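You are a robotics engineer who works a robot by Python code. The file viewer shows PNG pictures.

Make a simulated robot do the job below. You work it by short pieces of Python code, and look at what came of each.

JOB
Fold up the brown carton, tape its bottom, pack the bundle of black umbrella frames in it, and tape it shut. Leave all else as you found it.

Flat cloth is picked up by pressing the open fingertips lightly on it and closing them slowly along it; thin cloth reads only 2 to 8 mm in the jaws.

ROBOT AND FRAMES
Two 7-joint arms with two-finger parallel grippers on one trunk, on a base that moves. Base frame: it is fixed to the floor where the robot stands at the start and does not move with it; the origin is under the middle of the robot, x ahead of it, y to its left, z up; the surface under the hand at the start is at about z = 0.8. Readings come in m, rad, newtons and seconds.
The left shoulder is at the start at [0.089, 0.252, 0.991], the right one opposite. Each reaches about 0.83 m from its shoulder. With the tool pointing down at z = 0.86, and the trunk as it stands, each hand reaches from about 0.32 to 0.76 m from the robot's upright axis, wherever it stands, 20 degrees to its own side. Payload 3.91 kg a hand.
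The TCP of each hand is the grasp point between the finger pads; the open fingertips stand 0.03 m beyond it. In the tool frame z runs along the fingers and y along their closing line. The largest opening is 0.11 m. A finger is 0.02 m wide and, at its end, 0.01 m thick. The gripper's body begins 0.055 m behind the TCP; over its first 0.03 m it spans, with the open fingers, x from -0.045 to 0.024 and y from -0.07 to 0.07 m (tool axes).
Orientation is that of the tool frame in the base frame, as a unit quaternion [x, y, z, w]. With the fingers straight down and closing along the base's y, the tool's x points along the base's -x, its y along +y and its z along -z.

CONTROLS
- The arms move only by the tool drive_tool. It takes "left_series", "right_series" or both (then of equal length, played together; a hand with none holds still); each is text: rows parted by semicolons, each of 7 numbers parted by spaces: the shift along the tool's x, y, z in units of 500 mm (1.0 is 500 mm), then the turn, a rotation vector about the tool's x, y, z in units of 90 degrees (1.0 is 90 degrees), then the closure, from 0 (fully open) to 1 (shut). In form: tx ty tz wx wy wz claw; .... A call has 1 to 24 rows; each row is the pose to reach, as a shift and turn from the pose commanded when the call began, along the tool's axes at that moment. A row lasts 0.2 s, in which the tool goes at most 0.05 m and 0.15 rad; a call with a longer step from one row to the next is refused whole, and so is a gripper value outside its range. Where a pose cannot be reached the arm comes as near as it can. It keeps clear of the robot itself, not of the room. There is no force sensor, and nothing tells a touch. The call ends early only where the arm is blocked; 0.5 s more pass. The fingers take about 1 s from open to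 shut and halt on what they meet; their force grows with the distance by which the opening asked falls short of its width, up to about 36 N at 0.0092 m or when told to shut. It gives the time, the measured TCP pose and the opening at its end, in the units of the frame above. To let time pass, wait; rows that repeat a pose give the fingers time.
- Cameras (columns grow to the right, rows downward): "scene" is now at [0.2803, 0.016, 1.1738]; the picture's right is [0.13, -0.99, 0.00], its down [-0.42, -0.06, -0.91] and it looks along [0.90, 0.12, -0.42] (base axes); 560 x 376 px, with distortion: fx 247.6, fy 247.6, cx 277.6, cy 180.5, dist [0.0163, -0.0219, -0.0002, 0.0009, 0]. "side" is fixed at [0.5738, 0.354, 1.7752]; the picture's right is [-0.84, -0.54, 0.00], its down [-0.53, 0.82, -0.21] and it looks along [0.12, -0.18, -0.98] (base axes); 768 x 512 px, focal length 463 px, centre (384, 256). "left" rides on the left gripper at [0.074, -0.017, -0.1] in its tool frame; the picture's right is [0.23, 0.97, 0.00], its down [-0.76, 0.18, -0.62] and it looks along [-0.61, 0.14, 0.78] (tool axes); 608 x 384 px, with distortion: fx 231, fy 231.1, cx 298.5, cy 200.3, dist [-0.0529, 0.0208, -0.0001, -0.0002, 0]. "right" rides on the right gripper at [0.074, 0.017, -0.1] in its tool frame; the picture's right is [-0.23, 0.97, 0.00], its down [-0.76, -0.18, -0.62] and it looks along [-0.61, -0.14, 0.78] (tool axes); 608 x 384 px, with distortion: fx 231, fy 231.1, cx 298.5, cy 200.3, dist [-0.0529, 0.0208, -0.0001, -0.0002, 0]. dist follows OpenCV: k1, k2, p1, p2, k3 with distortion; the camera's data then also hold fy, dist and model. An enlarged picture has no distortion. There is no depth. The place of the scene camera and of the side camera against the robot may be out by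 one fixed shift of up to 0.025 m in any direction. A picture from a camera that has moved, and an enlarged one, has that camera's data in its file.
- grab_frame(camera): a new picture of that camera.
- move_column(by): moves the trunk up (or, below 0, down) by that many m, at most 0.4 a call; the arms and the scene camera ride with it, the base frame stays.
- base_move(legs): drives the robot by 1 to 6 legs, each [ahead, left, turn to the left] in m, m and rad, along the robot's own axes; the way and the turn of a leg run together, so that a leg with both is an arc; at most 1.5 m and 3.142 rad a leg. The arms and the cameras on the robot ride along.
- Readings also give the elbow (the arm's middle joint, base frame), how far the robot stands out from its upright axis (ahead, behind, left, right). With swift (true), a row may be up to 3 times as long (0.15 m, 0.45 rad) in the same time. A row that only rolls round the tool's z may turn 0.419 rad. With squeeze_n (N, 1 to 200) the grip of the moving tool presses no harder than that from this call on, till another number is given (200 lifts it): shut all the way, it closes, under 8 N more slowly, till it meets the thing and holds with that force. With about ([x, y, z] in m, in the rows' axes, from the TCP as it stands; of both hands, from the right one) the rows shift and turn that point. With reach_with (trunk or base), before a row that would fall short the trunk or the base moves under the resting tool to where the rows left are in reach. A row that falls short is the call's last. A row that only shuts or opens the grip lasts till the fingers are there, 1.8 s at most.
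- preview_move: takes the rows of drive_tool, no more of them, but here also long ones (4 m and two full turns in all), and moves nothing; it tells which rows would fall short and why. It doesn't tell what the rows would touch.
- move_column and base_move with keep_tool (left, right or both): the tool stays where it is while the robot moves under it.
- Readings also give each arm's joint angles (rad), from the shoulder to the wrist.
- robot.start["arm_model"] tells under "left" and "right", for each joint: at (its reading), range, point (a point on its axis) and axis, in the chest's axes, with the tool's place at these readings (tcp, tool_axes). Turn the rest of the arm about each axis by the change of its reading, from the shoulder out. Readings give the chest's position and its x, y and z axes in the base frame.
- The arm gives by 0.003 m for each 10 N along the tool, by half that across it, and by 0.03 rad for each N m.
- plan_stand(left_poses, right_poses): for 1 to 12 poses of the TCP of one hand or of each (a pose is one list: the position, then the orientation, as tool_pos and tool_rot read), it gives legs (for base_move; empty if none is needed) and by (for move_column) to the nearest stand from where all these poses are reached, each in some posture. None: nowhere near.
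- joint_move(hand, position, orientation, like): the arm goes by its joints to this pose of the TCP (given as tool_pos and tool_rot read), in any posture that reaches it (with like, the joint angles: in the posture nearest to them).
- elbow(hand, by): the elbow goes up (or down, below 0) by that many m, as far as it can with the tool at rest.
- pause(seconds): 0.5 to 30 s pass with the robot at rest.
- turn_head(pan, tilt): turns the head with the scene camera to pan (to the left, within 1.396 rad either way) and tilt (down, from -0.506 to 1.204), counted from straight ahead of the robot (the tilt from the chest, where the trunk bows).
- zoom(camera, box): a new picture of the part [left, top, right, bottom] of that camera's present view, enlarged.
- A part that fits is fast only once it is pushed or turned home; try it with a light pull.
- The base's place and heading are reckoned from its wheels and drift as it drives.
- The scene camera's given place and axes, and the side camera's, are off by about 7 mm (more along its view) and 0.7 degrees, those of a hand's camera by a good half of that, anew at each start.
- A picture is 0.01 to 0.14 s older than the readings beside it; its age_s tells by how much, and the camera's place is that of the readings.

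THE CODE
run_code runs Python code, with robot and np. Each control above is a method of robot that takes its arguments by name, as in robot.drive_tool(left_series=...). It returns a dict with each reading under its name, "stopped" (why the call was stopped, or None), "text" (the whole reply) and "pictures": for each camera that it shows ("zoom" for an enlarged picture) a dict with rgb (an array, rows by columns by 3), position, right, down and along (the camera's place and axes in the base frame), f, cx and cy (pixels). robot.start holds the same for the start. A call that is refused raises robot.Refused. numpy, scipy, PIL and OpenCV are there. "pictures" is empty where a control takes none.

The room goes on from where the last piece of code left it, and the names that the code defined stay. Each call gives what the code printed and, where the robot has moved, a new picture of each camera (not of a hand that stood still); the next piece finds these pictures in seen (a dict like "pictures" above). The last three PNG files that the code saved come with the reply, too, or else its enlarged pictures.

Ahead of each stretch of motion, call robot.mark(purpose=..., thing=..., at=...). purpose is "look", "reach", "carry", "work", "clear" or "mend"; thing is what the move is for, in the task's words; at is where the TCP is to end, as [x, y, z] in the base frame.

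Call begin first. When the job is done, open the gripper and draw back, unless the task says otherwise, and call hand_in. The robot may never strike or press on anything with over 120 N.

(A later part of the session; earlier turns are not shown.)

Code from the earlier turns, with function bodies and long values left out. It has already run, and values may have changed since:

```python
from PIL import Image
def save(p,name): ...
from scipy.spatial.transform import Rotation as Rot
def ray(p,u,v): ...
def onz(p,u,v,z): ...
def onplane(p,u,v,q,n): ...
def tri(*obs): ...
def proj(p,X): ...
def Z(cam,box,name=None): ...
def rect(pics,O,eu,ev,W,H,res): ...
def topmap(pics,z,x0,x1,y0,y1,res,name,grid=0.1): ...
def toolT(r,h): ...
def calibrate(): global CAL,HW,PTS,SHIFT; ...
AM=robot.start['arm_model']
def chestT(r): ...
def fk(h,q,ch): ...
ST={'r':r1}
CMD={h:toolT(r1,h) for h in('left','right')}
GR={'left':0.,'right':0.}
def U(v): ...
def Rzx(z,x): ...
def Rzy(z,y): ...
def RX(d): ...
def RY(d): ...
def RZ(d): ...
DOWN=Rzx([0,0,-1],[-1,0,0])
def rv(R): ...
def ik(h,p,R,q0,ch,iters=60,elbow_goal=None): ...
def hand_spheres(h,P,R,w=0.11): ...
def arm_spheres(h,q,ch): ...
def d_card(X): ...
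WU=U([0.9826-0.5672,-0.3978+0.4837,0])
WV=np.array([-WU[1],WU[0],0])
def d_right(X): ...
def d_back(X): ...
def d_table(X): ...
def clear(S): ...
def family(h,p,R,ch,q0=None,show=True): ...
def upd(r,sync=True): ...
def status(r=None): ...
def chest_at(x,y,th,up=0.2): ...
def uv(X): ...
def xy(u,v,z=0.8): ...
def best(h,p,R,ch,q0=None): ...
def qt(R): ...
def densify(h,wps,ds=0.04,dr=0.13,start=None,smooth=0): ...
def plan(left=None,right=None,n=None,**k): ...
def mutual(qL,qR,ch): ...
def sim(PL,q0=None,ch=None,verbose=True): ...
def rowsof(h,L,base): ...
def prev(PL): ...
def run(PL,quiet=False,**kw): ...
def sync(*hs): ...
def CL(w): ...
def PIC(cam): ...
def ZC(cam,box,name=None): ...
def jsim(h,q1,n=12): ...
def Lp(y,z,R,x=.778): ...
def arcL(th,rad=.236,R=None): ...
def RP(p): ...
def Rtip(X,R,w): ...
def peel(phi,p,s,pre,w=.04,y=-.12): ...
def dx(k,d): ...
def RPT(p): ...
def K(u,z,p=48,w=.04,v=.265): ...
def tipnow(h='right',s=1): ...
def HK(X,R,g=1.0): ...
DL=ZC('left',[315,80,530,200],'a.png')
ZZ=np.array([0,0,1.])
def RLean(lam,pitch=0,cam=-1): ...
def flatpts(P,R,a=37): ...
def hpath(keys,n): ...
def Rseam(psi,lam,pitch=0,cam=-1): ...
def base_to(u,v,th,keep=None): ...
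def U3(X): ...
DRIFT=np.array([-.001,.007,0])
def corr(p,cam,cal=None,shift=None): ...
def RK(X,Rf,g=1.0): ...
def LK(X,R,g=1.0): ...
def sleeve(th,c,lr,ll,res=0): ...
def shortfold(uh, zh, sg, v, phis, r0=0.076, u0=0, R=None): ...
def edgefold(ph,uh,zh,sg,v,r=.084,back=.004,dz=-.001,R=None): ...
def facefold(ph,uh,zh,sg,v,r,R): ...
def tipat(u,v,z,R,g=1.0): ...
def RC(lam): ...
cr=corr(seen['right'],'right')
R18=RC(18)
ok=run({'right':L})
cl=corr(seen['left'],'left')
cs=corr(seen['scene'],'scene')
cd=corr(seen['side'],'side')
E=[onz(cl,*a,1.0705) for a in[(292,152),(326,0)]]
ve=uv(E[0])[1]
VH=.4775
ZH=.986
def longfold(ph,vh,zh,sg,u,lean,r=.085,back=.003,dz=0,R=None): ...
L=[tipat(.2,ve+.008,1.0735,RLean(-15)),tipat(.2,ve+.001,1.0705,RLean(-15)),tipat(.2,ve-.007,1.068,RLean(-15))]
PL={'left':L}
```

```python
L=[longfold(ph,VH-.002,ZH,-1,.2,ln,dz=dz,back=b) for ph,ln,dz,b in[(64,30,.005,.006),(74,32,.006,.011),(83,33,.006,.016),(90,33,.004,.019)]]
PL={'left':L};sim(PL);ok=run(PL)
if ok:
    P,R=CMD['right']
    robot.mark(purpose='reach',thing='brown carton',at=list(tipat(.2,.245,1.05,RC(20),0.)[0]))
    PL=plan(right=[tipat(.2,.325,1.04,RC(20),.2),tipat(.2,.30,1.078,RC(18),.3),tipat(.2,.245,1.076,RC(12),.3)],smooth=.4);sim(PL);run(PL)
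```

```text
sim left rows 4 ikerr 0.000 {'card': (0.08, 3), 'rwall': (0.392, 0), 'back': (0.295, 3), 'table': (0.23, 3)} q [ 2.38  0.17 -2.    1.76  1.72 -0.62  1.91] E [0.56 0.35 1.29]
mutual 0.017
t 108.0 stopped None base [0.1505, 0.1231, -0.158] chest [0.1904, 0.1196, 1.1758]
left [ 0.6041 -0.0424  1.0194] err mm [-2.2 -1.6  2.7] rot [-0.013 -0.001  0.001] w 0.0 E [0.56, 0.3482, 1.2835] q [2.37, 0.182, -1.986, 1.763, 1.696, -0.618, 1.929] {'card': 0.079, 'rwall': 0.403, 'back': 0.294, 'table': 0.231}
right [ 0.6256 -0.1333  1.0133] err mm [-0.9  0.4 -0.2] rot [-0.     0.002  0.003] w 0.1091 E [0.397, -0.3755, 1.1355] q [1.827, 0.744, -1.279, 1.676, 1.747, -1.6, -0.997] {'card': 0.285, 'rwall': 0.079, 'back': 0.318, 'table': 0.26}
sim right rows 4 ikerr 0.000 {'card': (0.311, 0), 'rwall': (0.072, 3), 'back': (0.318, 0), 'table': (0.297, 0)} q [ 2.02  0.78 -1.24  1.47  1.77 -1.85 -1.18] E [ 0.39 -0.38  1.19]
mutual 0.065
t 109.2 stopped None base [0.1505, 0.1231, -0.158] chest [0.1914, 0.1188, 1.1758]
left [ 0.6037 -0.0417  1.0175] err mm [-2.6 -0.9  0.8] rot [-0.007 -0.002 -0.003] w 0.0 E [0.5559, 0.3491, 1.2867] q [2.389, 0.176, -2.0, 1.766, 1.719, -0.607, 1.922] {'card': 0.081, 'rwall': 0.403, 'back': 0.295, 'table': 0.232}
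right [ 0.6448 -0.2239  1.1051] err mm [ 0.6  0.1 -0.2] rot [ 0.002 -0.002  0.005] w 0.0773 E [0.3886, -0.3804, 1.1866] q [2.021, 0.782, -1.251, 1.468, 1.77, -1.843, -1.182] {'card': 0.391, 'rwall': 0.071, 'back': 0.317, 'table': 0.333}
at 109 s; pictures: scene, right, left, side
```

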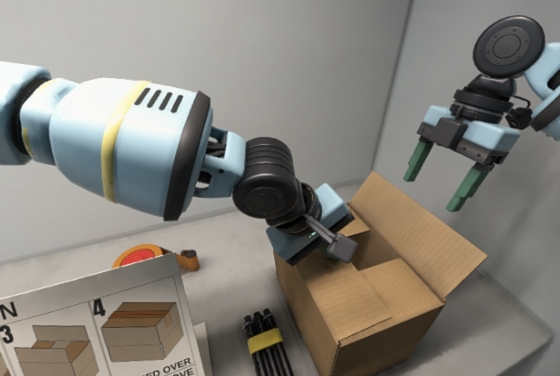

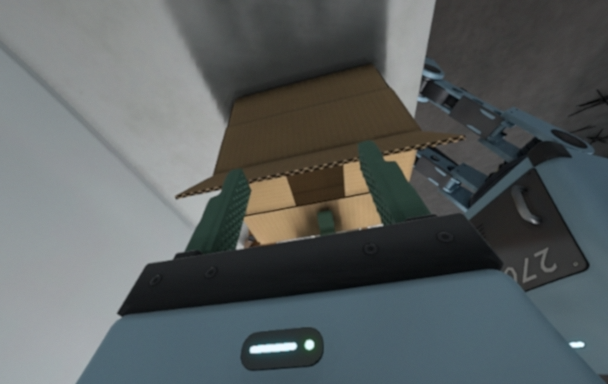

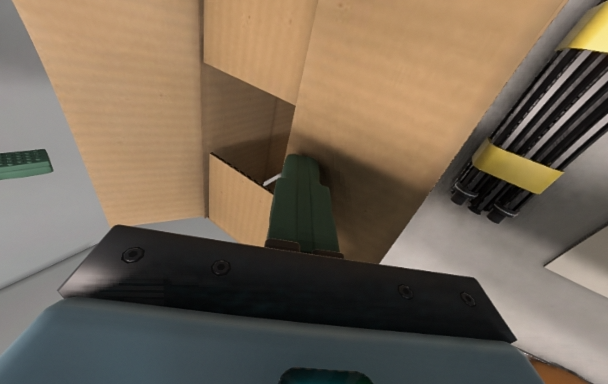

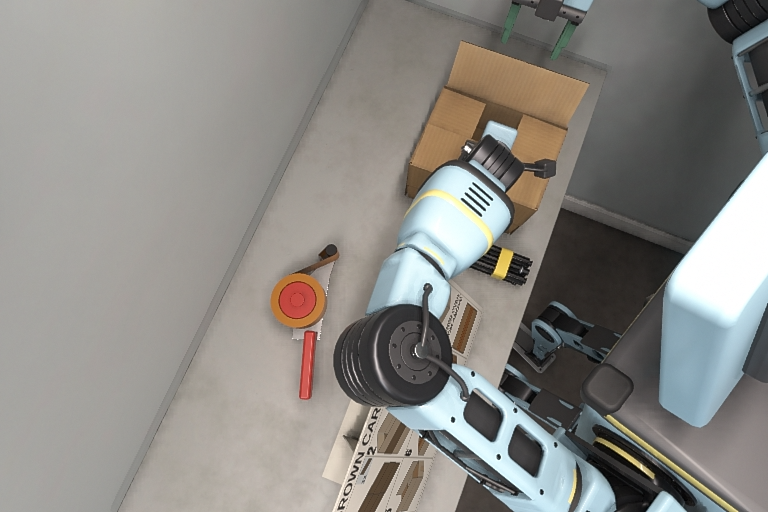

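```python
cr=corr(seen['right'],'right');cd=corr(seen['side'],'side')
for a,b in[((176,197),(461,42)),((465,138),(588,82))]:
    X,e=tri((cr,*a),(cd,*b));print(U3(X),e)
def pushfold(ph,lam,vh=.309,zh=.986,r=.077,w=.077,u=.2,off=0):
    f=np.radians(ph);l=np.radians(lam);c=np.array([r*np.sin(f)-(.0015+off)*np.cos(f),r*np.cos(f)+(.0015+off)*np.sin(f)])
    e=.0095*np.array([np.cos(l),np.sin(l)])
    if ph+lam<=90: c=c-e
    else: c=np.array([(r-.019)*np.sin(f)-(.0015+off)*np.cos(f),(r-.019)*np.cos(f)+(.0015+off)*np.sin(f)])+e
    return tipat(u,vh+c[0],zh+c[1],RC(lam),CL(w))
L=[tipat(.2,.238,1.06,RC(18),.3),pushfold(-34,24,off=.004,r=.072),pushfold(-24,28,r=.074)]+[pushfold(ph,30,r=r) for ph,r in[(-10,.076),(4,.077),(18,.077),(32,.077),(46,.077),(59,.077),(72,.078),(83,.078),(90,.078)]]
kl=dx((CMD['left'][0],CMD['left'][1],1.0),[0,0,-.0015])
PL={'right':L,'left':[kl]*len(L)};sim(PL)
robot.mark(purpose='work',thing='brown carton',at=list(L[-1][0]))
run({h:PL[h][:8] for h in PL})
```

```text
[0.3155 0.2661 1.0563] [0.0024, 0.0024]
[0.083  0.2614 1.0584] [0.0014, 0.0014]
sim right rows 12 ikerr 0.000 {'card': (0.283, 11), 'rwall': (0.064, 1), 'back': (0.319, 0), 'table': (0.246, 11)} q [ 1.78  0.75 -1.23  1.68  1.88 -1.5  -1.01] E [ 0.39 -0.38  1.12]
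sim left rows 12 ikerr 0.000 {'card': (0.079, 0), 'rwall': (0.403, 0), 'back': (0.295, 0), 'table': (0.229, 0)} q [ 2.39  0.17 -2.01  1.76  1.72 -0.61  1.92] E [0.56 0.35 1.29]
mutual 0.036
t 111.2 stopped None base [0.1505, 0.1232, -0.158] chest [0.1897, 0.1189, 1.1792]
left [ 0.604  -0.0398  1.0184] err mm [-2.3  1.   3.2] rot [-0.003  0.001 -0.002] w 0.0 E [0.56, 0.3483, 1.2886] q [2.375, 0.175, -2.009, 1.763, 1.714, -0.604, 1.922] {'card': 0.081, 'rwall': 0.404, 'back': 0.296, 'table': 0.231}
right [ 0.6221 -0.1245  1.0622] err mm [-1.5  0.2  0.4] rot [-0.006  0.     0.002] w 0.0772 E [0.3915, -0.3783, 1.1419] q [1.812, 0.756, -1.168, 1.623, 1.918, -1.611, -1.026] {'card': 0.312, 'rwall': 0.076, 'back': 0.319, 'table': 0.287}
at 111 s; pictures: scene, right, side
```

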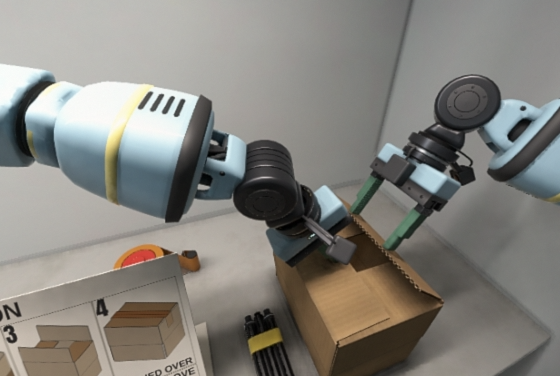

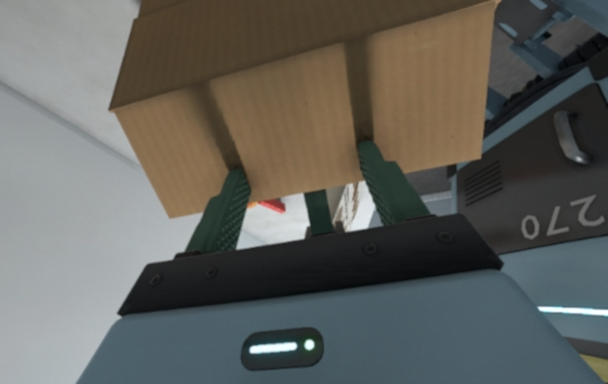

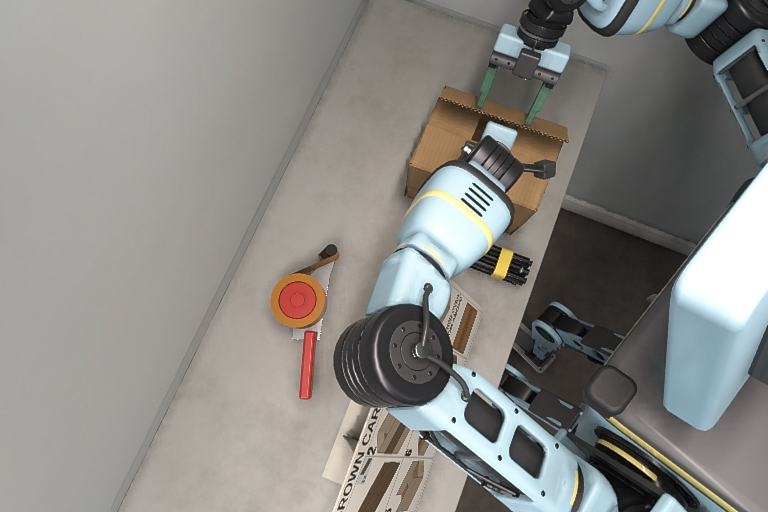

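```python
run({'right':L[8:]+[dx(L[-1],[0,0,-.0015])]})
b1=ZC('side',[390,60,590,245],'a.png');b2=ZC('scene',[255,180,475,376],'b.png');save(PIC('left'),'c.png')
```

```text
t 112.4 stopped None base [0.1505, 0.1232, -0.158] chest [0.1896, 0.1199, 1.1788]
left [ 0.6039 -0.0395  1.0184] err mm [-2.4  1.3  3.2] rot [-0.001 -0.001 -0.001] w 0.0 E [0.5568, 0.3488, 1.2892] q [2.379, 0.175, -2.007, 1.765, 1.716, -0.606, 1.922] {'card': 0.081, 'rwall': 0.405, 'back': 0.296, 'table': 0.231}
right [ 0.6194 -0.1048  1.019 ] err mm [ 0.  -0.8  2.3] rot [-0.     0.     0.003] w 0.0773 E [0.3942, -0.3746, 1.126] q [1.754, 0.742, -1.213, 1.667, 1.873, -1.515, -1.018] {'card': 0.283, 'rwall': 0.081, 'back': 0.318, 'table': 0.248}
at 112 s; pictures: scene, right, side, a.png, b.png, c.png
```

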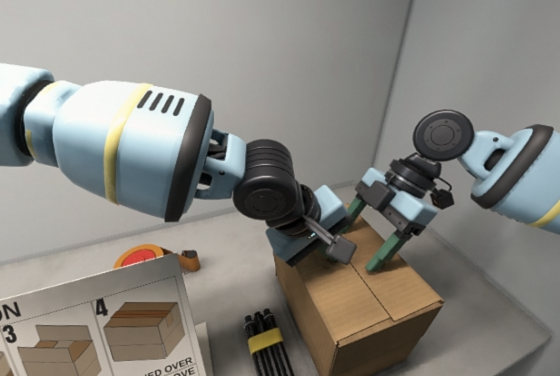

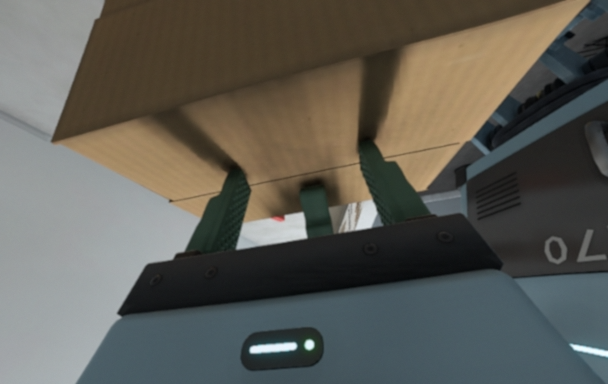

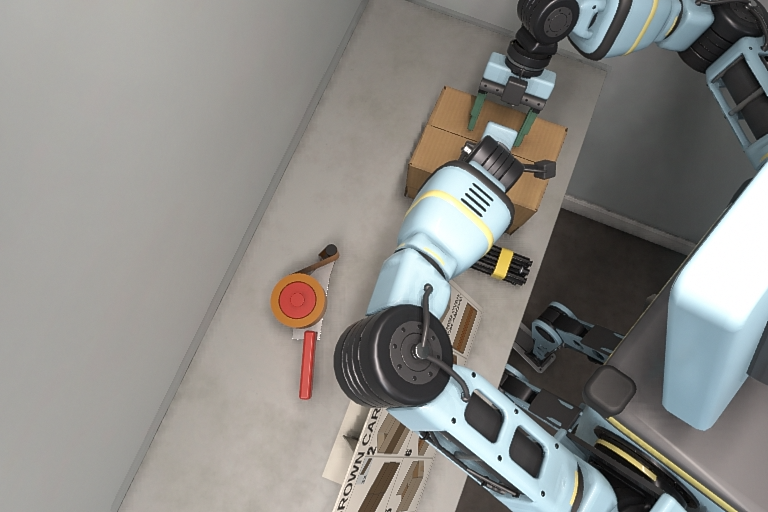

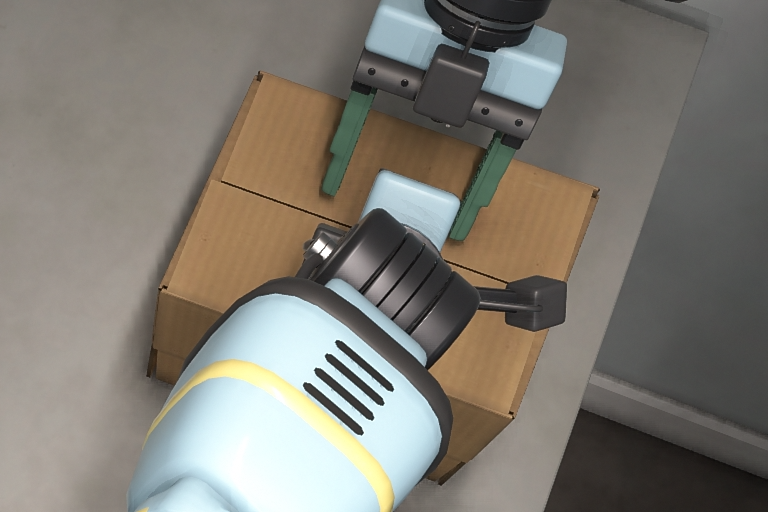

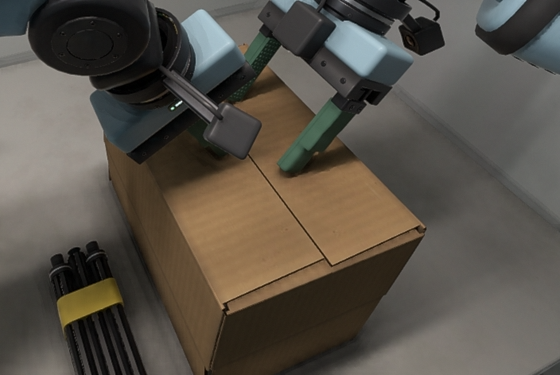

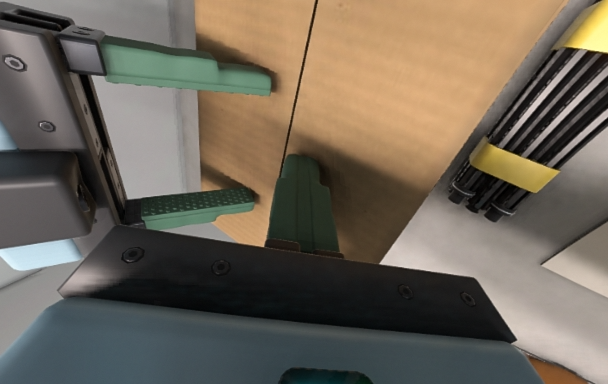

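```python
for n,a,b in[('NL',(513,416),(224,306)),('NR',(598,191),(424,229))]:
    X,e=tri((b1,*a),(b2,*b));print(n,U3(X),e)
for n,a in[('FR',(259,72)),('FL',(160,288)),('seam far',(221,181)),('seam mid',(500,283)),('NL',(513,416)),('NR',(598,191))]: print(n,U3(onz(b1,*a,.9875)))
print('seam near',U3(onz(b2,329,263,.9875)))
d5=ZC('side',[240,305,375,405],'a.png')
Image.fromarray(np.asarray(DL['rgb']).astype(np.uint8)).resize((1216,768),Image.BICUBIC).save('b.png')
d6=ZC('side',[250,235,370,335],'c.png')
```

```text
NL [0.0824 0.4832 0.991 ] [0.0027, 0.0027]
NR [0.077  0.3135 0.9904] [0.002, 0.002]
FR [0.3171 0.3149 0.9875]
FL [0.3224 0.4869 0.9875]
seam far [0.3124 0.4004 0.9875]
seam mid [0.1173 0.4007 0.9875]
NL [0.0814 0.4845 0.9875]
NR [0.0772 0.3138 0.9875]
seam near [0.0825 0.3939 0.9875]
at 112 s; pictures: a.png, b.png, c.png
```

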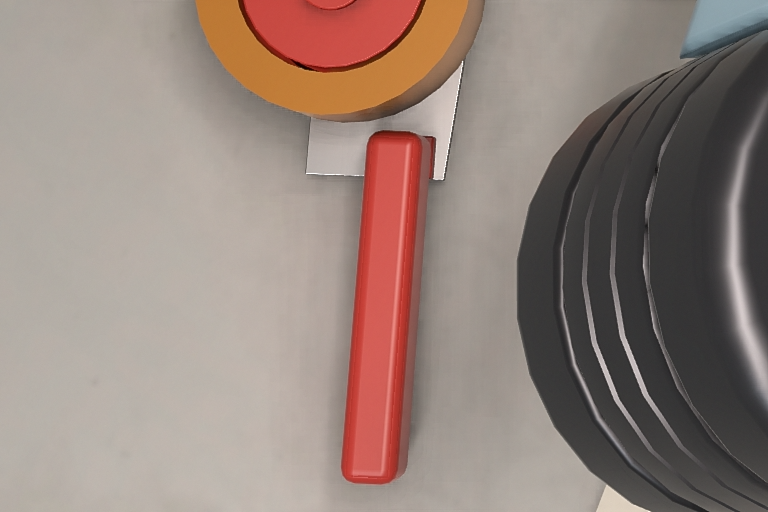

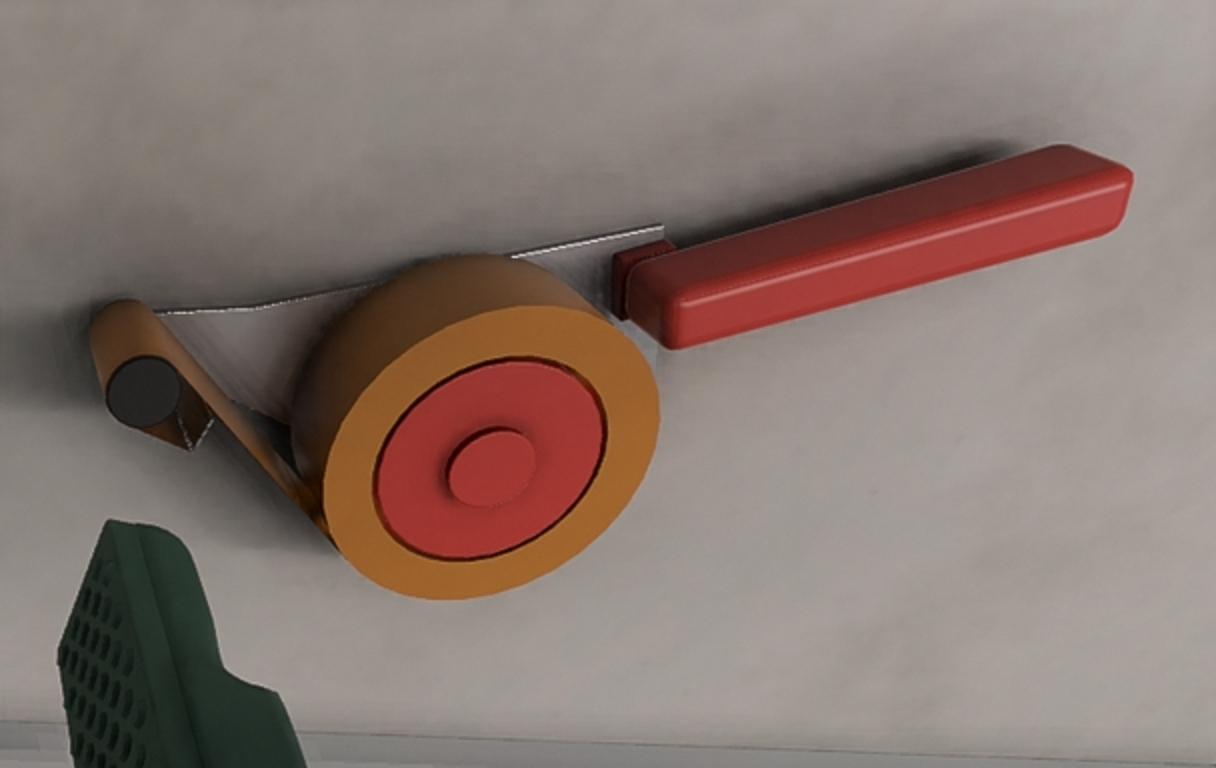

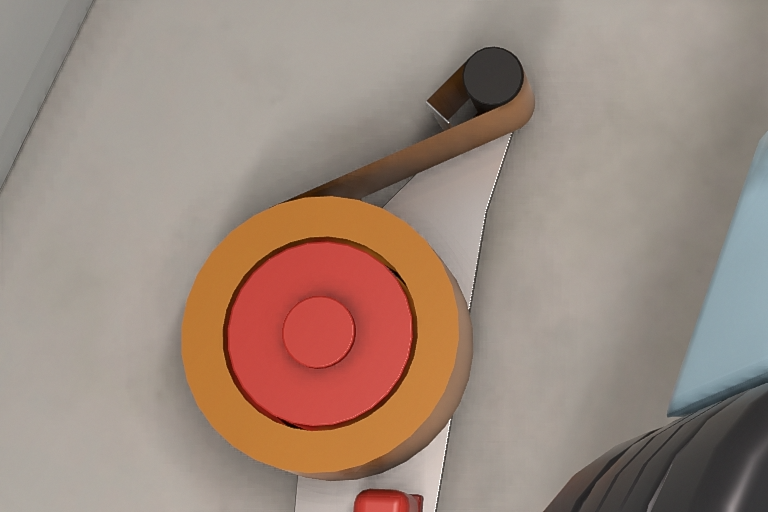

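```python
def shifted(p,d): q=dict(p);q['position']=p['position']+np.array(d);return q
DLs=shifted(DL,DRIFT-np.array([0,.003,0]))
D={}
for n,a,p,b in[('roller',(71.5,196),d6,(493,77)),('blade',(95,225),d6,(426,102)),('hub',(245.5,234),d6,(318,332)),('hfront',(337,161),d5,(393,134)),('hrear',(563,100),d5,(368,478)),('plate',(331,113),d5,(445,180))]:
    X,e=tri((DLs,*a),(p,*b));D[n]=X;print(n,X,e)
zt=.855
for n,p,b,z in[('roller',d6,(493,77),.857),('blade',d6,(426,102),.855),('roll',d6,(320,335),.855),('hfront',d5,(393,133),.846),('hrear',d5,(368,481),.846),('hL',d5,(353,300),.842),('hR',d5,(404,304),.842),('plate',d5,(445,180),.804),('plate2',d5,(307,174),.804),('plate3',d6,(486,212),.804)]:
    D[n]=onz(p,*b,z)
da=U((D['hfront']-D['hrear'])*[1,1,0]);dn=np.array([-da[1],da[0],0]);print(da,dn,np.degrees(np.arctan2(da[1],da[0])))
for n in D: print(n,D[n],'a %.4f n %.4f'%((D[n]-D['roller'])@da,(D[n]-D['roller'])@dn))
print('roller dia',np.linalg.norm(onz(d6,464,77,.857)-onz(d6,523,77,.857)),'roll dia',np.linalg.norm(onz(d6,182,335,.855)-onz(d6,459,335,.855)))
for n,a in[('handle low near edge',(480,81.5)),('handle top near edge',(480,110))]:
    print(n,onplane(DLs,*a,D['hfront']-.011*dn,dn))
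s=ZC('scene',[100,230,210,290],'a.png')
```

```text
roller [0.7683 0.2362 0.862 ] [0.0001, 0.0001]
blade [0.7848 0.2588 0.8597] [0.0001, 0.0001]
hub [0.7658 0.3559 0.8635] [0.0003, 0.0003]
hfront [0.7116 0.3927 0.852 ] [0.001, 0.001]
hrear [0.6466 0.5005 0.8513] [0.0002, 0.0002]
plate [0.6919 0.3975 0.8108] [0.0002, 0.0002]
[ 0.5223 -0.8528  0.    ] [0.8528 0.5223 0.    ] -58.51350306305242
roller [0.7693 0.2356 0.857 ] a 0.0000 n 0.0000
blade [0.7861 0.2583 0.855 ] a -0.0107 n 0.0261
hub [0.7658 0.3559 0.8635] a -0.1045 n 0.0598
hfront [0.7138 0.3925 0.846 ] a -0.1629 n 0.0346
hrear [0.6467 0.5022 0.846 ] a -0.2915 n 0.0346
plate [0.6926 0.3978 0.804 ] a -0.1784 n 0.0193
roll [0.7666 0.3564 0.855 ] a -0.1045 n 0.0608
hL [0.6905 0.4523 0.842 ] a -0.2260 n 0.0460
hR [0.6734 0.4428 0.842 ] a -0.2268 n 0.0264
plate2 [0.7402 0.4266 0.804 ] a -0.1782 n 0.0749
plate3 [0.7511 0.2772 0.804 ] a -0.0450 n 0.0061
roller dia 0.023345044411418974 roll dia 0.10727311158214618
handle low near edge [0.6516 0.4731 0.8175]
handle top near edge [0.6627 0.4549 0.854 ]
at 112 s; pictures: a.png
```

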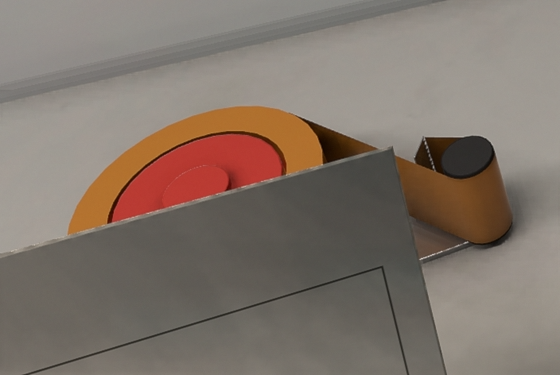

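```python
import time
# faster forward kinematics
_AM={h:(np.array(AM[h]['point'],float),np.array(AM[h]['axis'],float)/np.linalg.norm(AM[h]['axis'],axis=1)[:,None],np.array(AM[h]['at']),np.array(AM[h]['tcp']),Rot.from_matrix(np.array(AM[h]['tool_axes']).T).as_matrix()) for h in AM}
_K={h:[np.array([[0,-a[2],a[1]],[a[2],0,-a[0]],[-a[1],a[0],0]]) for a in _AM[h][1]] for h in AM};_K2={h:[k@k for k in _K[h]] for h in AM};I3=np.eye(3)
def fk(h,q,ch):
    P,A,at,tcp,TA=_AM[h];R=ch[1];t=ch[0];pts=np.empty((7,3));axs=np.empty((7,3));d=np.asarray(q)-at;s=np.sin(d);c=1-np.cos(d)
    for i in range(7):
        pts[i]=R@P[i]+t;axs[i]=R@A[i];R=R@(I3+s[i]*_K[h][i]+c[i]*_K2[h][i]);t=pts[i]-R@P[i]
    return R@tcp+t,R@TA,pts,axs
def rv(R):
    v=np.array([R[2,1]-R[1,2],R[0,2]-R[2,0],R[1,0]-R[0,1]]);s=np.linalg.norm(v)/2;c=(np.trace(R)-1)/2
    if c<-0.98: return Rot.from_matrix(R).as_rotvec()
    return v*0.5 if s<1e-8 else v*(np.arctan2(s,c)/(2*s))
GA,GN,GB=-.185,.0355,-.009      # TCP in the dispenser's frame (a, n, b), origin at the roller's middle
def gun(X,t,al,tau=0):
    a_=np.radians(al);h=np.cos(a_)*t+np.sin(a_)*ZZ;a=-h;n=-np.sin(a_)*t+np.cos(a_)*ZZ;b=np.cross(t,ZZ);T=np.radians(tau)
    return (X+GA*a+GN*n+GB*b,Rzy(np.cos(T)*b+np.sin(T)*a,n),1.0),X-.292*a+GN*n
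def d_body(X,ch):
    c=ch[1].T@(X-ch[0]);d=np.maximum(np.maximum(np.array([-.13,-.16,-.45])-c,c-np.array([.125,.16,.13])),0);d1=np.linalg.norm(d)
    d=np.maximum(np.maximum(np.array([-.08,-.11,.13])-c,c-np.array([.12,.11,.33])),0);return min(d1,np.linalg.norm(d))
def margin(h,q): lo,hi=np.array(AM[h]['range']).T;return float(np.minimum(q-lo,hi-q).min())
def tapekeys(c,t,zt,tau=0):
    Lh=.1205;o=np.array([c[0],c[1],0])
    return [gun(o+s*t+[0,0,zt+dz],t,al,tau) for s,dz,al in[(-Lh-.012,-.055,97),(-Lh,.012,95),(0,.012,88),(.06,.012,65),(Lh,.012,45),(Lh+.012,-.055,35),(Lh+.012,-.055,70)]]
def holdkeys(c,t,zt):
    o=np.array([c[0],c[1],zt]);b=np.cross(t,ZZ);p=np.radians(35)
    R1=Rzx(-np.sin(p)*t-np.cos(p)*ZZ,t);R2=Rzx(U(-.55*b-.25*t-.8*ZZ),t)
    return [(o+.075*t-.03*R1[:,2],R1),(o-.02*t+.058*b-.03*R2[:,2],R2)]
QR0=np.array([1.2,.7,-.9,1.6,1.5,-1.2,0.5]);QL0=np.array([2.3,.2,-1.9,1.8,1.8,-.8,1.8])
def evalstand(bu,bv,th,up,psi,c,zt,tau=0,show=False):
    B=xy(bu,bv);ch=chest_at(B[0],B[1],th+11.7,up);t=-(RZ(psi)@WU);out=[]
    q=QR0
    for (p,R,g),he in tapekeys(c,t,zt,tau):
        F=[f for f in family('right',p,R,ch,q,False) if f[1]<.002 and f[2]<.02]
        if not F: out.append(-9);continue
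        sc=[min(f[4]['rwall']+.015,f[4]['table'],min(d_body(x,ch)-r for x,r in arm_spheres('right',f[0],ch)[4:]),margin('right',f[0])/3,d_body(he,ch)-.02) for f in F]
        k=int(np.argmax(sc));q=F[k][0];out.append(round(sc[k],3))
        if show: print(np.round(q,2),U3(F[k][3]),sc[k])
    for p,R in holdkeys(c,t,zt):
        F=[f for f in family('left',p,R,ch,QL0,False) if f[1]<.002 and f[2]<.02]
        if not F: out.append(-9);continue
        sc=[min(f[4]['card'],f[4]['table'],min(d_body(x,ch)-r for x,r in arm_spheres('left',f[0],ch)[4:]),margin('left',f[0])/3) for f in F]
        k=int(np.argmax(sc));out.append(round(sc[k],3))
        if show: print(np.round(F[k][0],2),U3(F[k][3]),sc[k])
    return out
t0=time.time()
for bu,bv,th,psi in[(-.21,.68,-20,0),(-.21,.66,-5,0),(-.21,.60,-5,0),(-.28,.62,0,0),(-.21,.68,-20,-20),(-.21,.66,-5,-20),(-.27,.66,-5,-20),(-.25,.62,-10,-15),(-.25,.70,-10,-30)]:
    print(bu,bv,th,psi,[float(x) for x in evalstand(bu,bv,th,.18,psi,xy(.2,.397),.9875)],round(time.time()-t0))
```

```text
-0.21 0.68 -20 0 [-9.0, -9.0, 0.142, 0.122, 0.049, 0.063, 0.087, 0.015, 0.069] 6
-0.21 0.66 -5 0 [0.108, 0.124, 0.123, 0.097, 0.002, 0.004, 0.057, -9.0, 0.068] 13
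-0.21 0.6 -5 0 [0.146, 0.142, 0.104, 0.063, -9.0, -9.0, 0.014, 0.005, 0.069] 20
-0.28 0.62 0 0 [0.051, 0.122, 0.13, 0.106, 0.01, 0.003, 0.075, -9.0, 0.069] 25
-0.21 0.68 -20 -20 [0.104, 0.11, 0.141, 0.089, -9.0, -9.0, 0.031, 0.049, 0.061] 28
-0.21 0.66 -5 -20 [0.104, 0.11, 0.107, 0.01, -9.0, -9.0, -9.0, 0.013, 0.059] 32
-0.27 0.66 -5 -20 [0.104, 0.11, 0.132, 0.069, -9.0, -9.0, 0.011, 0.042, 0.058] 37
-0.25 0.62 -10 -15 [0.115, 0.119, 0.118, 0.071, -9.0, -9.0, 0.012, 0.053, 0.067] 42
-0.25 0.7 -10 -30 [0.089, 0.098, 0.14, 0.052, -9.0, -9.0, -9.0, 0.061, 0.053] 48
at 112 s; pictures: none, as the robot has not moved
```

```python
DO=np.array([*D['roller'][:2],.831]);GP=DO+GA*da+GN*dn+np.array([0,0,-GB]);RG=Rzy([0,0,-1],dn);print(GP,U3(GP))
for bu,bv,th,up in[(-.21,.68,42,.18),(-.21,.78,30,.18),(-.21,.88,20,.18)]:
    B=xy(bu,bv);ch=chest_at(B[0],B[1],th+11.7,up);print('FETCH',bu,bv,th,up)
    for dz in(0,.3):
        F=family('right',GP+[0,0,dz],RG,ch,np.array([1.9,.4,-1.5,1.5,1.5,-1.5,2.5]),False)
        print([(round(float(x[1]),3),round(float(x[3][2]),2),x[4]['card'],round(float(x[0][6]),2)) for x in F[2:]])
def tapekeys(c,t,zt,tau=0):
    Lh=.1205;o=np.array([c[0],c[1],0])
    return [gun(o+s*t+[0,0,zt+dz],t,al,tau) for s,dz,al in[(-Lh-.012,-.055,97),(-Lh,.012,95),(0,.012,88),(.06,.012,65),(Lh,.012,45),(Lh+.012,-.055,42),(Lh+.012,-.055,75)]]
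def holdkeys(c,t,zt):
    o=np.array([c[0],c[1],zt]);b=np.cross(t,ZZ);p=np.radians(25);e=RZ(-30)@t
    R1=Rzx(-np.sin(p)*e-np.cos(p)*ZZ,e);R2=Rzx(U(-.55*b-.25*t-.8*ZZ),t)
    return [(o+.06*t-.03*R1[:,2],R1),(o-.02*t+.058*b-.03*R2[:,2],R2)]
for bu,bv,th,up in[(-.21,.64,-10,.18),(-.21,.66,-8,.24),(-.26,.64,-5,.24),(-.36,.64,-10,.18),(-.36,.64,-10,.24)]:
    print(bu,bv,th,up,[float(x) for x in evalstand(bu,bv,th,up,0,xy(.2,.397),.9875)])
```

```text
[0.703  0.4119 0.84  ] [0.3864 0.8495 0.84  ]
FETCH -0.21 0.68 42 0.18
[(0.0, 1.01, 0.035, 2.55), (0.0, 1.1, 0.051, 2.68), (0.0, 1.18, 0.064, 2.68), (0.0, 1.23, 0.064, 2.57)]
[(0.0, 1.2, 0.096, 2.69), (0.0, 1.25, 0.131, 2.67), (0.0, 1.34, 0.164, 2.54), (0.0, 1.39, 0.164, 2.39)]
FETCH -0.21 0.78 30 0.18
[(0.0, 1.01, 0.014, 2.43), (0.0, 1.1, 0.029, 2.55), (0.0, 1.19, 0.051, 2.56), (0.0, 1.24, 0.055, 2.45)]
[(0.0, 1.2, 0.084, 2.57), (0.0, 1.26, 0.128, 2.55), (0.0, 1.34, 0.164, 2.42), (0.0, 1.4, 0.164, 2.23)]
FETCH -0.21 0.88 20 0.18
[(0.0, 1.01, -0.022, 2.26), (0.0, 1.1, -0.008, 2.39), (0.0, 1.19, 0.034, 2.4), (0.0, 1.24, 0.043, 2.29)]
[(0.0, 1.2, 0.08, 2.41), (0.0, 1.26, 0.127, 2.39), (0.0, 1.34, 0.164, 2.25), (0.0, 1.4, 0.164, 2.07)]
-0.21 0.64 -10 0.18 [0.108, 0.126, 0.128, 0.087, 0.0, 0.003, 0.07, 0.062, 0.069]
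-0.21 0.66 -8 0.24 [-9.0, 0.097, 0.146, 0.14, 0.047, 0.065, 0.129, 0.038, 0.069]
-0.26 0.64 -5 0.24 [-9.0, -9.0, 0.145, 0.138, 0.062, 0.061, 0.145, 0.049, 0.069]
-0.36 0.64 -10 0.18 [-9.0, -9.0, 0.123, 0.137, 0.086, 0.093, 0.139, 0.076, 0.069]
-0.36 0.64 -10 0.24 [-9.0, -9.0, 0.099, 0.144, 0.141, 0.14, 0.146, 0.081, 0.069]
at 112 s; pictures: none, as the robot has not moved
```

```python
Lr=[pushfold(ph,30,r=.078) for ph in(78,62,46)]+[pushfold(34,27,r=.08,off=.006),tipat(.205,.30,1.085,RC(18),CL(.06))]
Ll=[longfold(ph,VH-.002,ZH,-1,.2,ln,dz=dz,back=b) for ph,ln,dz,b in[(78,33,.006,.018),(62,31,.006,.018),(46,28,.008,.018),(34,24,.012,.018)]]+[tipat(.195,.475,1.095,RLean(-18),1.0)]
PL={'left':Ll,'right':Lr};sim(PL)
robot.mark(purpose='clear',thing='brown carton',at=list(Lr[-1][0]))
run(PL)
```

```text
sim left rows 5 ikerr 0.000 {'card': (0.096, 0), 'rwall': (0.404, 0), 'back': (0.298, 0), 'table': (0.25, 0)} q [ 2.56  0.24 -1.86  1.73  2.07 -1.07  1.72] E [0.53 0.38 1.35]
sim right rows 5 ikerr 0.000 {'card': (0.286, 0), 'rwall': (0.076, 3), 'back': (0.314, 4), 'table': (0.258, 0)} q [ 1.99  0.74 -1.21  1.52  1.85 -1.8  -1.06] E [ 0.4  -0.37  1.18]
mutual 0.037
Traceback (most recent call last):
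  File "code87", line 6, in <module>
    run(PL)
    ~~~^^^^
  File "code22", line 50, in run
    r=robot.drive_tool(**{h+'_series':rowsof(h,PL[h][a:b],CMD[h]) for h in PL},**kw);ST['r']=r
Refused: row 5 steps farther than a row can; nothing moved
at 112 s; pictures: scene, side
```

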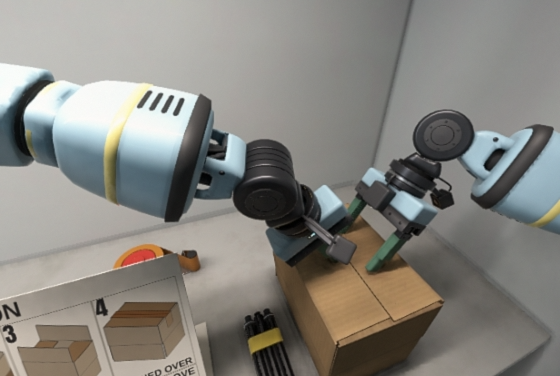

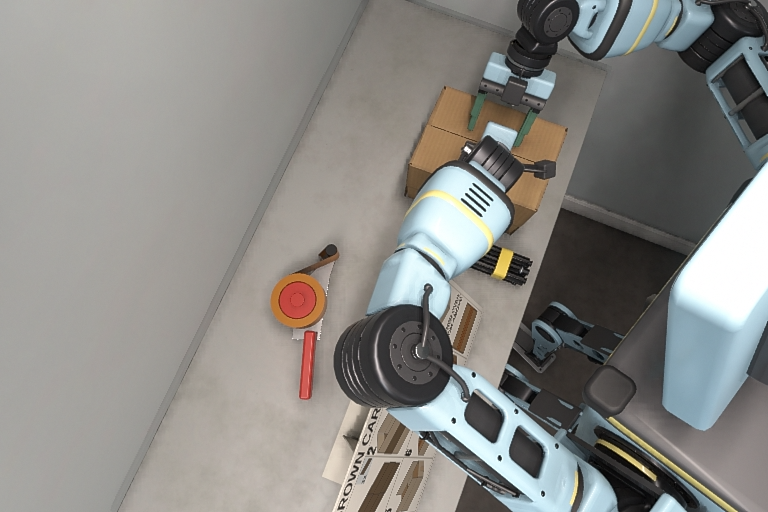

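```python
def fix(PL,ds=.047,dr=.143):
    n=len(next(iter(PL.values())));prevk={h:(CMD[h][0],CMD[h][1],GR[h]) for h in PL};out={h:[] for h in PL}
    for i in range(n):
        m=max(int(np.ceil(max(np.linalg.norm(PL[h][i][0]-prevk[h][0])/ds,np.linalg.norm(rv(PL[h][i][1]@prevk[h][1].T))/dr,1e-6))) for h in PL)
        for h in PL:
            a,b=prevk[h],PL[h][i];w=rv(b[1]@a[1].T)
            for j in range(1,m+1): s=j/m;out[h].append((a[0]*(1-s)+b[0]*s,Rot.from_rotvec(w*s).as_matrix()@a[1],a[2]*(1-s)+b[2]*s))
            prevk[h]=b
    return out
_run=run
def run(PL,**k): return _run(fix(PL),**k)
run(PL)
b2=ZC('scene',[255,180,475,376],'b.png')
```

```text
t 114.3 stopped None base [0.1505, 0.1232, -0.158] chest [0.1888, 0.1196, 1.1782]
left [0.5876 0.0152 1.1218] err mm [-1.9 -0.2 -1.7] rot [ 0.002 -0.006  0.002] w 0.0 E [0.5301, 0.3737, 1.3452] q [2.552, 0.248, -1.847, 1.737, 2.054, -1.075, 1.735] {'card': 0.125, 'rwall': 0.438, 'back': 0.314, 'table': 0.315}
right [ 0.6387 -0.1725  1.113 ] err mm [ 0.2 -0.4 -0.5] rot [0.001 0.    0.003] w 0.0595 E [0.4015, -0.3753, 1.184] q [1.979, 0.731, -1.204, 1.511, 1.847, -1.798, -1.068] {'card': 0.357, 'rwall': 0.081, 'back': 0.313, 'table': 0.326}
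at 114 s; pictures: scene, right, left, side, b.png
```

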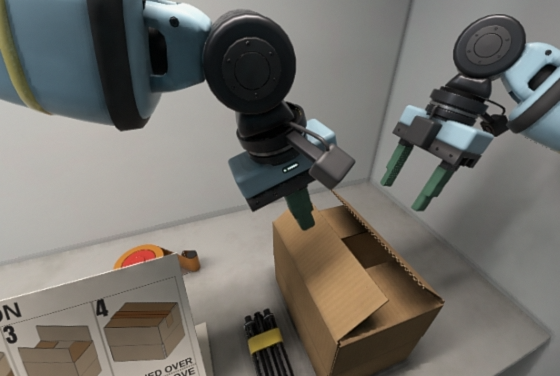

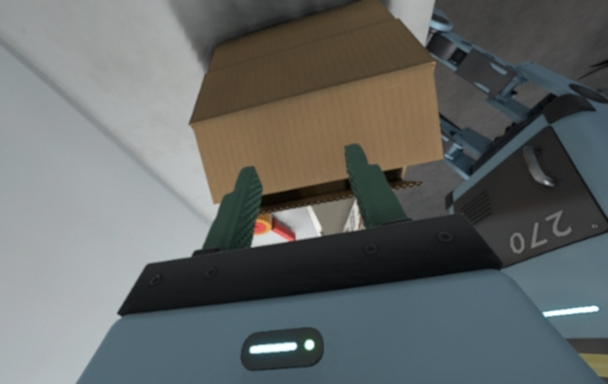

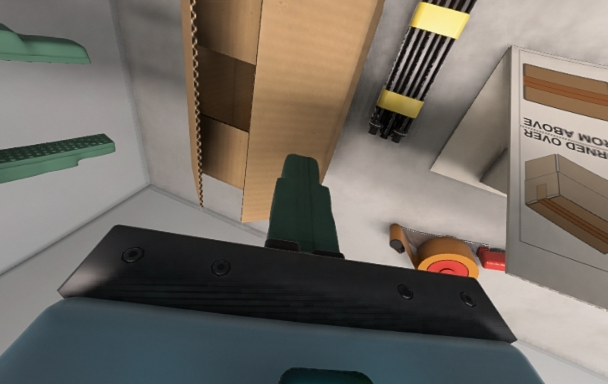

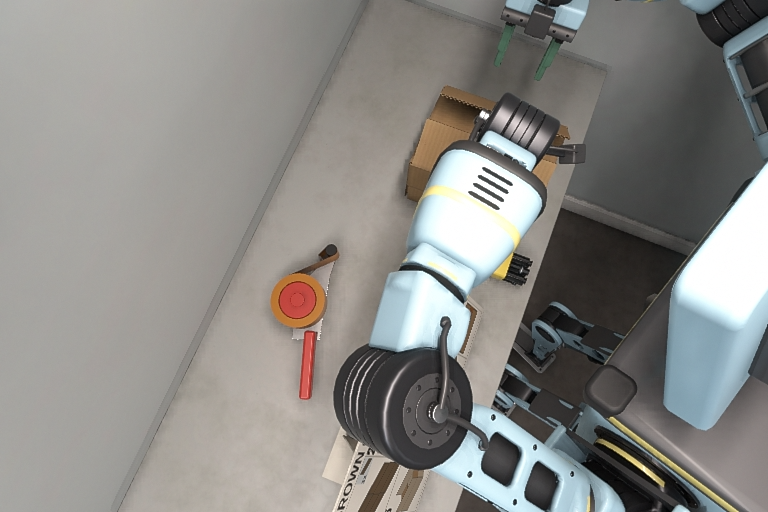

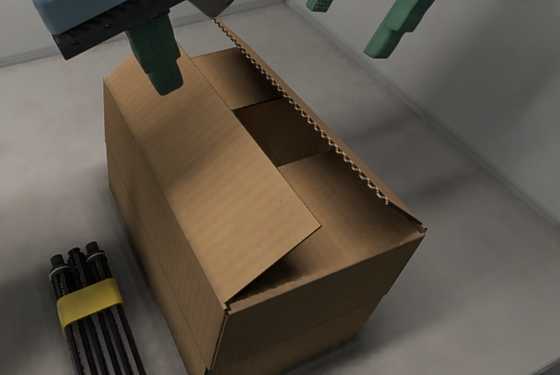

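```python
x,y,hd=ST['r']['robot x, y, heading'];Bp=np.array([x,y,0]);TH=51.7;dth=TH-np.degrees(hd)
hov=GP+[0,0,.29]
pre=Bp+RZ(-dth)@(hov-Bp);Rpre=RZ(-dth)@RG;print(U3(pre))
PL=plan(left=[([.56,.15,1.16],DOWN,.5),([.50,.36,1.16],RZ(10)@DOWN,.3)],smooth=1);sim(PL)
ch=chestT(ST['r'])
F=family('right',pre,Rpre,ch,np.array([2.0,.6,-1.4,1.5,1.7,-1.7,2.6]));qr=F[4][0]
robot.mark(purpose='clear',thing='brown carton',at=[.5,.36,1.16])
run(PL,quiet=True);jsim('right',qr,8)
```

```text
[0.2288 0.2391 1.13  ]
sim left rows 10 ikerr 0.000 {'card': (0.124, 0), 'rwall': (0.465, 0), 'back': (0.311, 0), 'table': (0.315, 0)} q [ 2.9   1.17 -1.92  2.32  2.17 -1.72  1.46] E [0.39 0.64 1.29]
mutual 0.132
  -90 err 0.000 0.00 q [ 2.01  0.63 -1.15  1.38  1.51 -2.01  2.67] E [ 0.42 -0.35  1.19] {'card': 0.379, 'rwall': 0.101, 'back': 0.274, 'table': 0.332}
  -60 err 0.000 0.00 q [ 2.01  0.63 -1.15  1.38  1.51 -2.01  2.67] E [ 0.42 -0.35  1.19] {'card': 0.379, 'rwall': 0.101, 'back': 0.274, 'table': 0.332}
  -30 err 0.000 0.00 q [ 2.01  0.63 -1.15  1.38  1.51 -2.01  2.67] E [ 0.42 -0.35  1.19] {'card': 0.379, 'rwall': 0.101, 'back': 0.274, 'table': 0.332}
  0 err 0.000 0.00 q [ 2.26  0.67 -1.57  1.38  1.76 -1.79  2.65] E [ 0.4  -0.35  1.25] {'card': 0.379, 'rwall': 0.097, 'back': 0.274, 'table': 0.375}
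  30 err 0.000 0.00 q [ 2.62  0.58 -2.19  1.38  2.13 -1.48  2.53] E [ 0.38 -0.33  1.33] {'card': 0.379, 'rwall': 0.127, 'back': 0.274, 'table': 0.383}
  60 err 0.000 0.00 q [ 2.8   0.41 -2.57  1.38  2.45 -1.3   2.37] E [ 0.38 -0.28  1.38] {'card': 0.379, 'rwall': 0.165, 'back': 0.274, 'table': 0.383}
0.0 [ 0.6388 -0.1716  1.1125] {'card': 0.358, 'rwall': 0.08, 'back': 0.313, 'table': 0.326} 0.38
0.14 [ 0.6435 -0.1628  1.1107] {'card': 0.333, 'rwall': 0.086, 'back': 0.3, 'table': 0.345} 0.38
0.29 [ 0.6482 -0.159   1.1092] {'card': 0.316, 'rwall': 0.091, 'back': 0.294, 'table': 0.348} 0.38
0.43 [ 0.6531 -0.1603  1.1083] {'card': 0.318, 'rwall': 0.098, 'back': 0.28, 'table': 0.349} 0.38
0.57 [ 0.6581 -0.1669  1.109 ] {'card': 0.326, 'rwall': 0.104, 'back': 0.286, 'table': 0.353} 0.38
0.71 [ 0.6633 -0.1788  1.1117] {'card': 0.32, 'rwall': 0.111, 'back': 0.282, 'table': 0.361} 0.38
0.86 [ 0.6684 -0.196   1.1173] {'card': 0.335, 'rwall': 0.118, 'back': 0.287, 'table': 0.367} 0.38
1.0 [ 0.6727 -0.2181  1.1265] {'card': 0.378, 'rwall': 0.126, 'back': 0.274, 'table': 0.379} 0.38
at 117 s; pictures: scene, left, side
```

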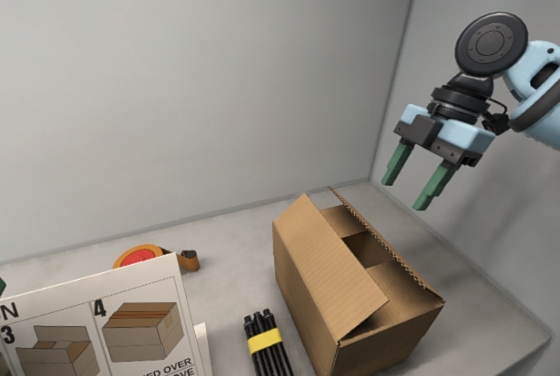

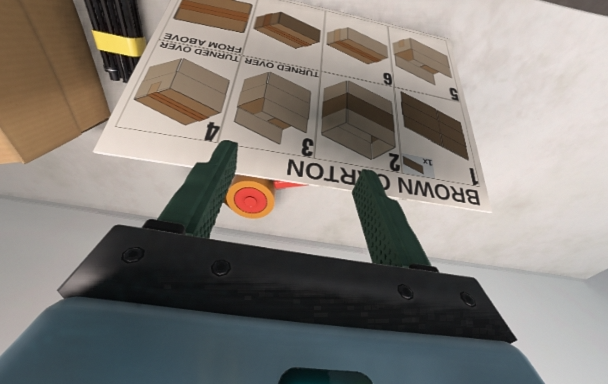

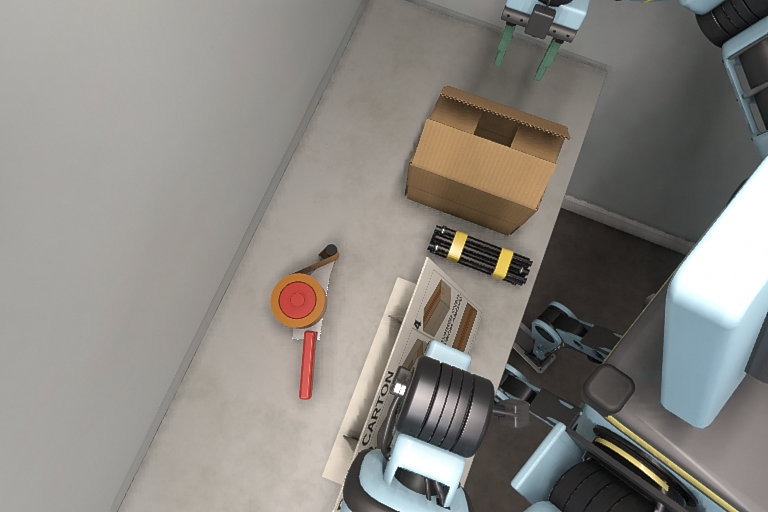

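```python
REF={'side':ZC('side',[390,60,590,245]),'scene':ZC('scene',[255,170,475,376])}
pre2=pre+[0,0,.015];qr=ik('right',pre2,Rpre,qr,ch)[0]
robot.mark(purpose='reach',thing='tape dispenser',at=list(GP))
r=robot.joint_move(hand='right',position=list(pre2),orientation=qt(Rpre),like=[float(x) for x in qr]);ST['r']=r;CMD['right']=(pre2,Rpre);status()
u0,v0=uv(Bp)
if not r['stopped']: base_to(u0,v0,TH)
```

```text
t 122.0 stopped None base [0.1505, 0.1232, -0.158] chest [0.1903, 0.1198, 1.1758]
left [0.5    0.3574 1.1587] err mm [ 0.  -2.6 -1.3] rot [-0.002 -0.002 -0.004] w 0.0774 E [0.407, 0.6443, 1.2657] q [2.712, 1.187, -1.688, 2.325, 2.159, -1.784, 1.513] {'card': 0.15, 'rwall': 0.766, 'back': 0.33, 'table': 0.312}
right [ 0.6724 -0.2174  1.1449] err mm [ 0.1  0.4 -0.1] rot [ 0.005 -0.004 -0.001] w 0.0595 E [0.3868, -0.3358, 1.3247] q [2.601, 0.595, -2.086, 1.354, 2.089, -1.553, 2.55] {'card': 0.384, 'rwall': 0.122, 'back': 0.274, 'table': 0.381}
base uv [-0.2122  0.68  ]
t 125.2 stopped None base [0.1511, 0.1246, 0.891] chest [0.1773, 0.1538, 1.1769]
left [0.126  0.5408 1.1584] err mm [0. 0. 0.] rot [0. 0. 0.] w 0.0774 E [-0.1646, 0.6029, 1.2657] q [2.712, 1.187, -1.688, 2.325, 2.159, -1.784, 1.511] {'card': 0.346, 'rwall': 0.848, 'back': 0.665, 'table': 0.423}
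right [0.7119 0.4017 1.1437] err mm [0. 0. 0.] rot [0. 0. 0.] w 0.0595 E [0.6693, 0.0954, 1.3244] q [2.601, 0.597, -2.086, 1.354, 2.087, -1.553, 2.546] {'card': 0.172, 'rwall': 0.458, 'back': 0.12, 'table': 0.307}
at 125 s; pictures: scene, right, left, side, 223_zoom.png, 224_zoom.png
```

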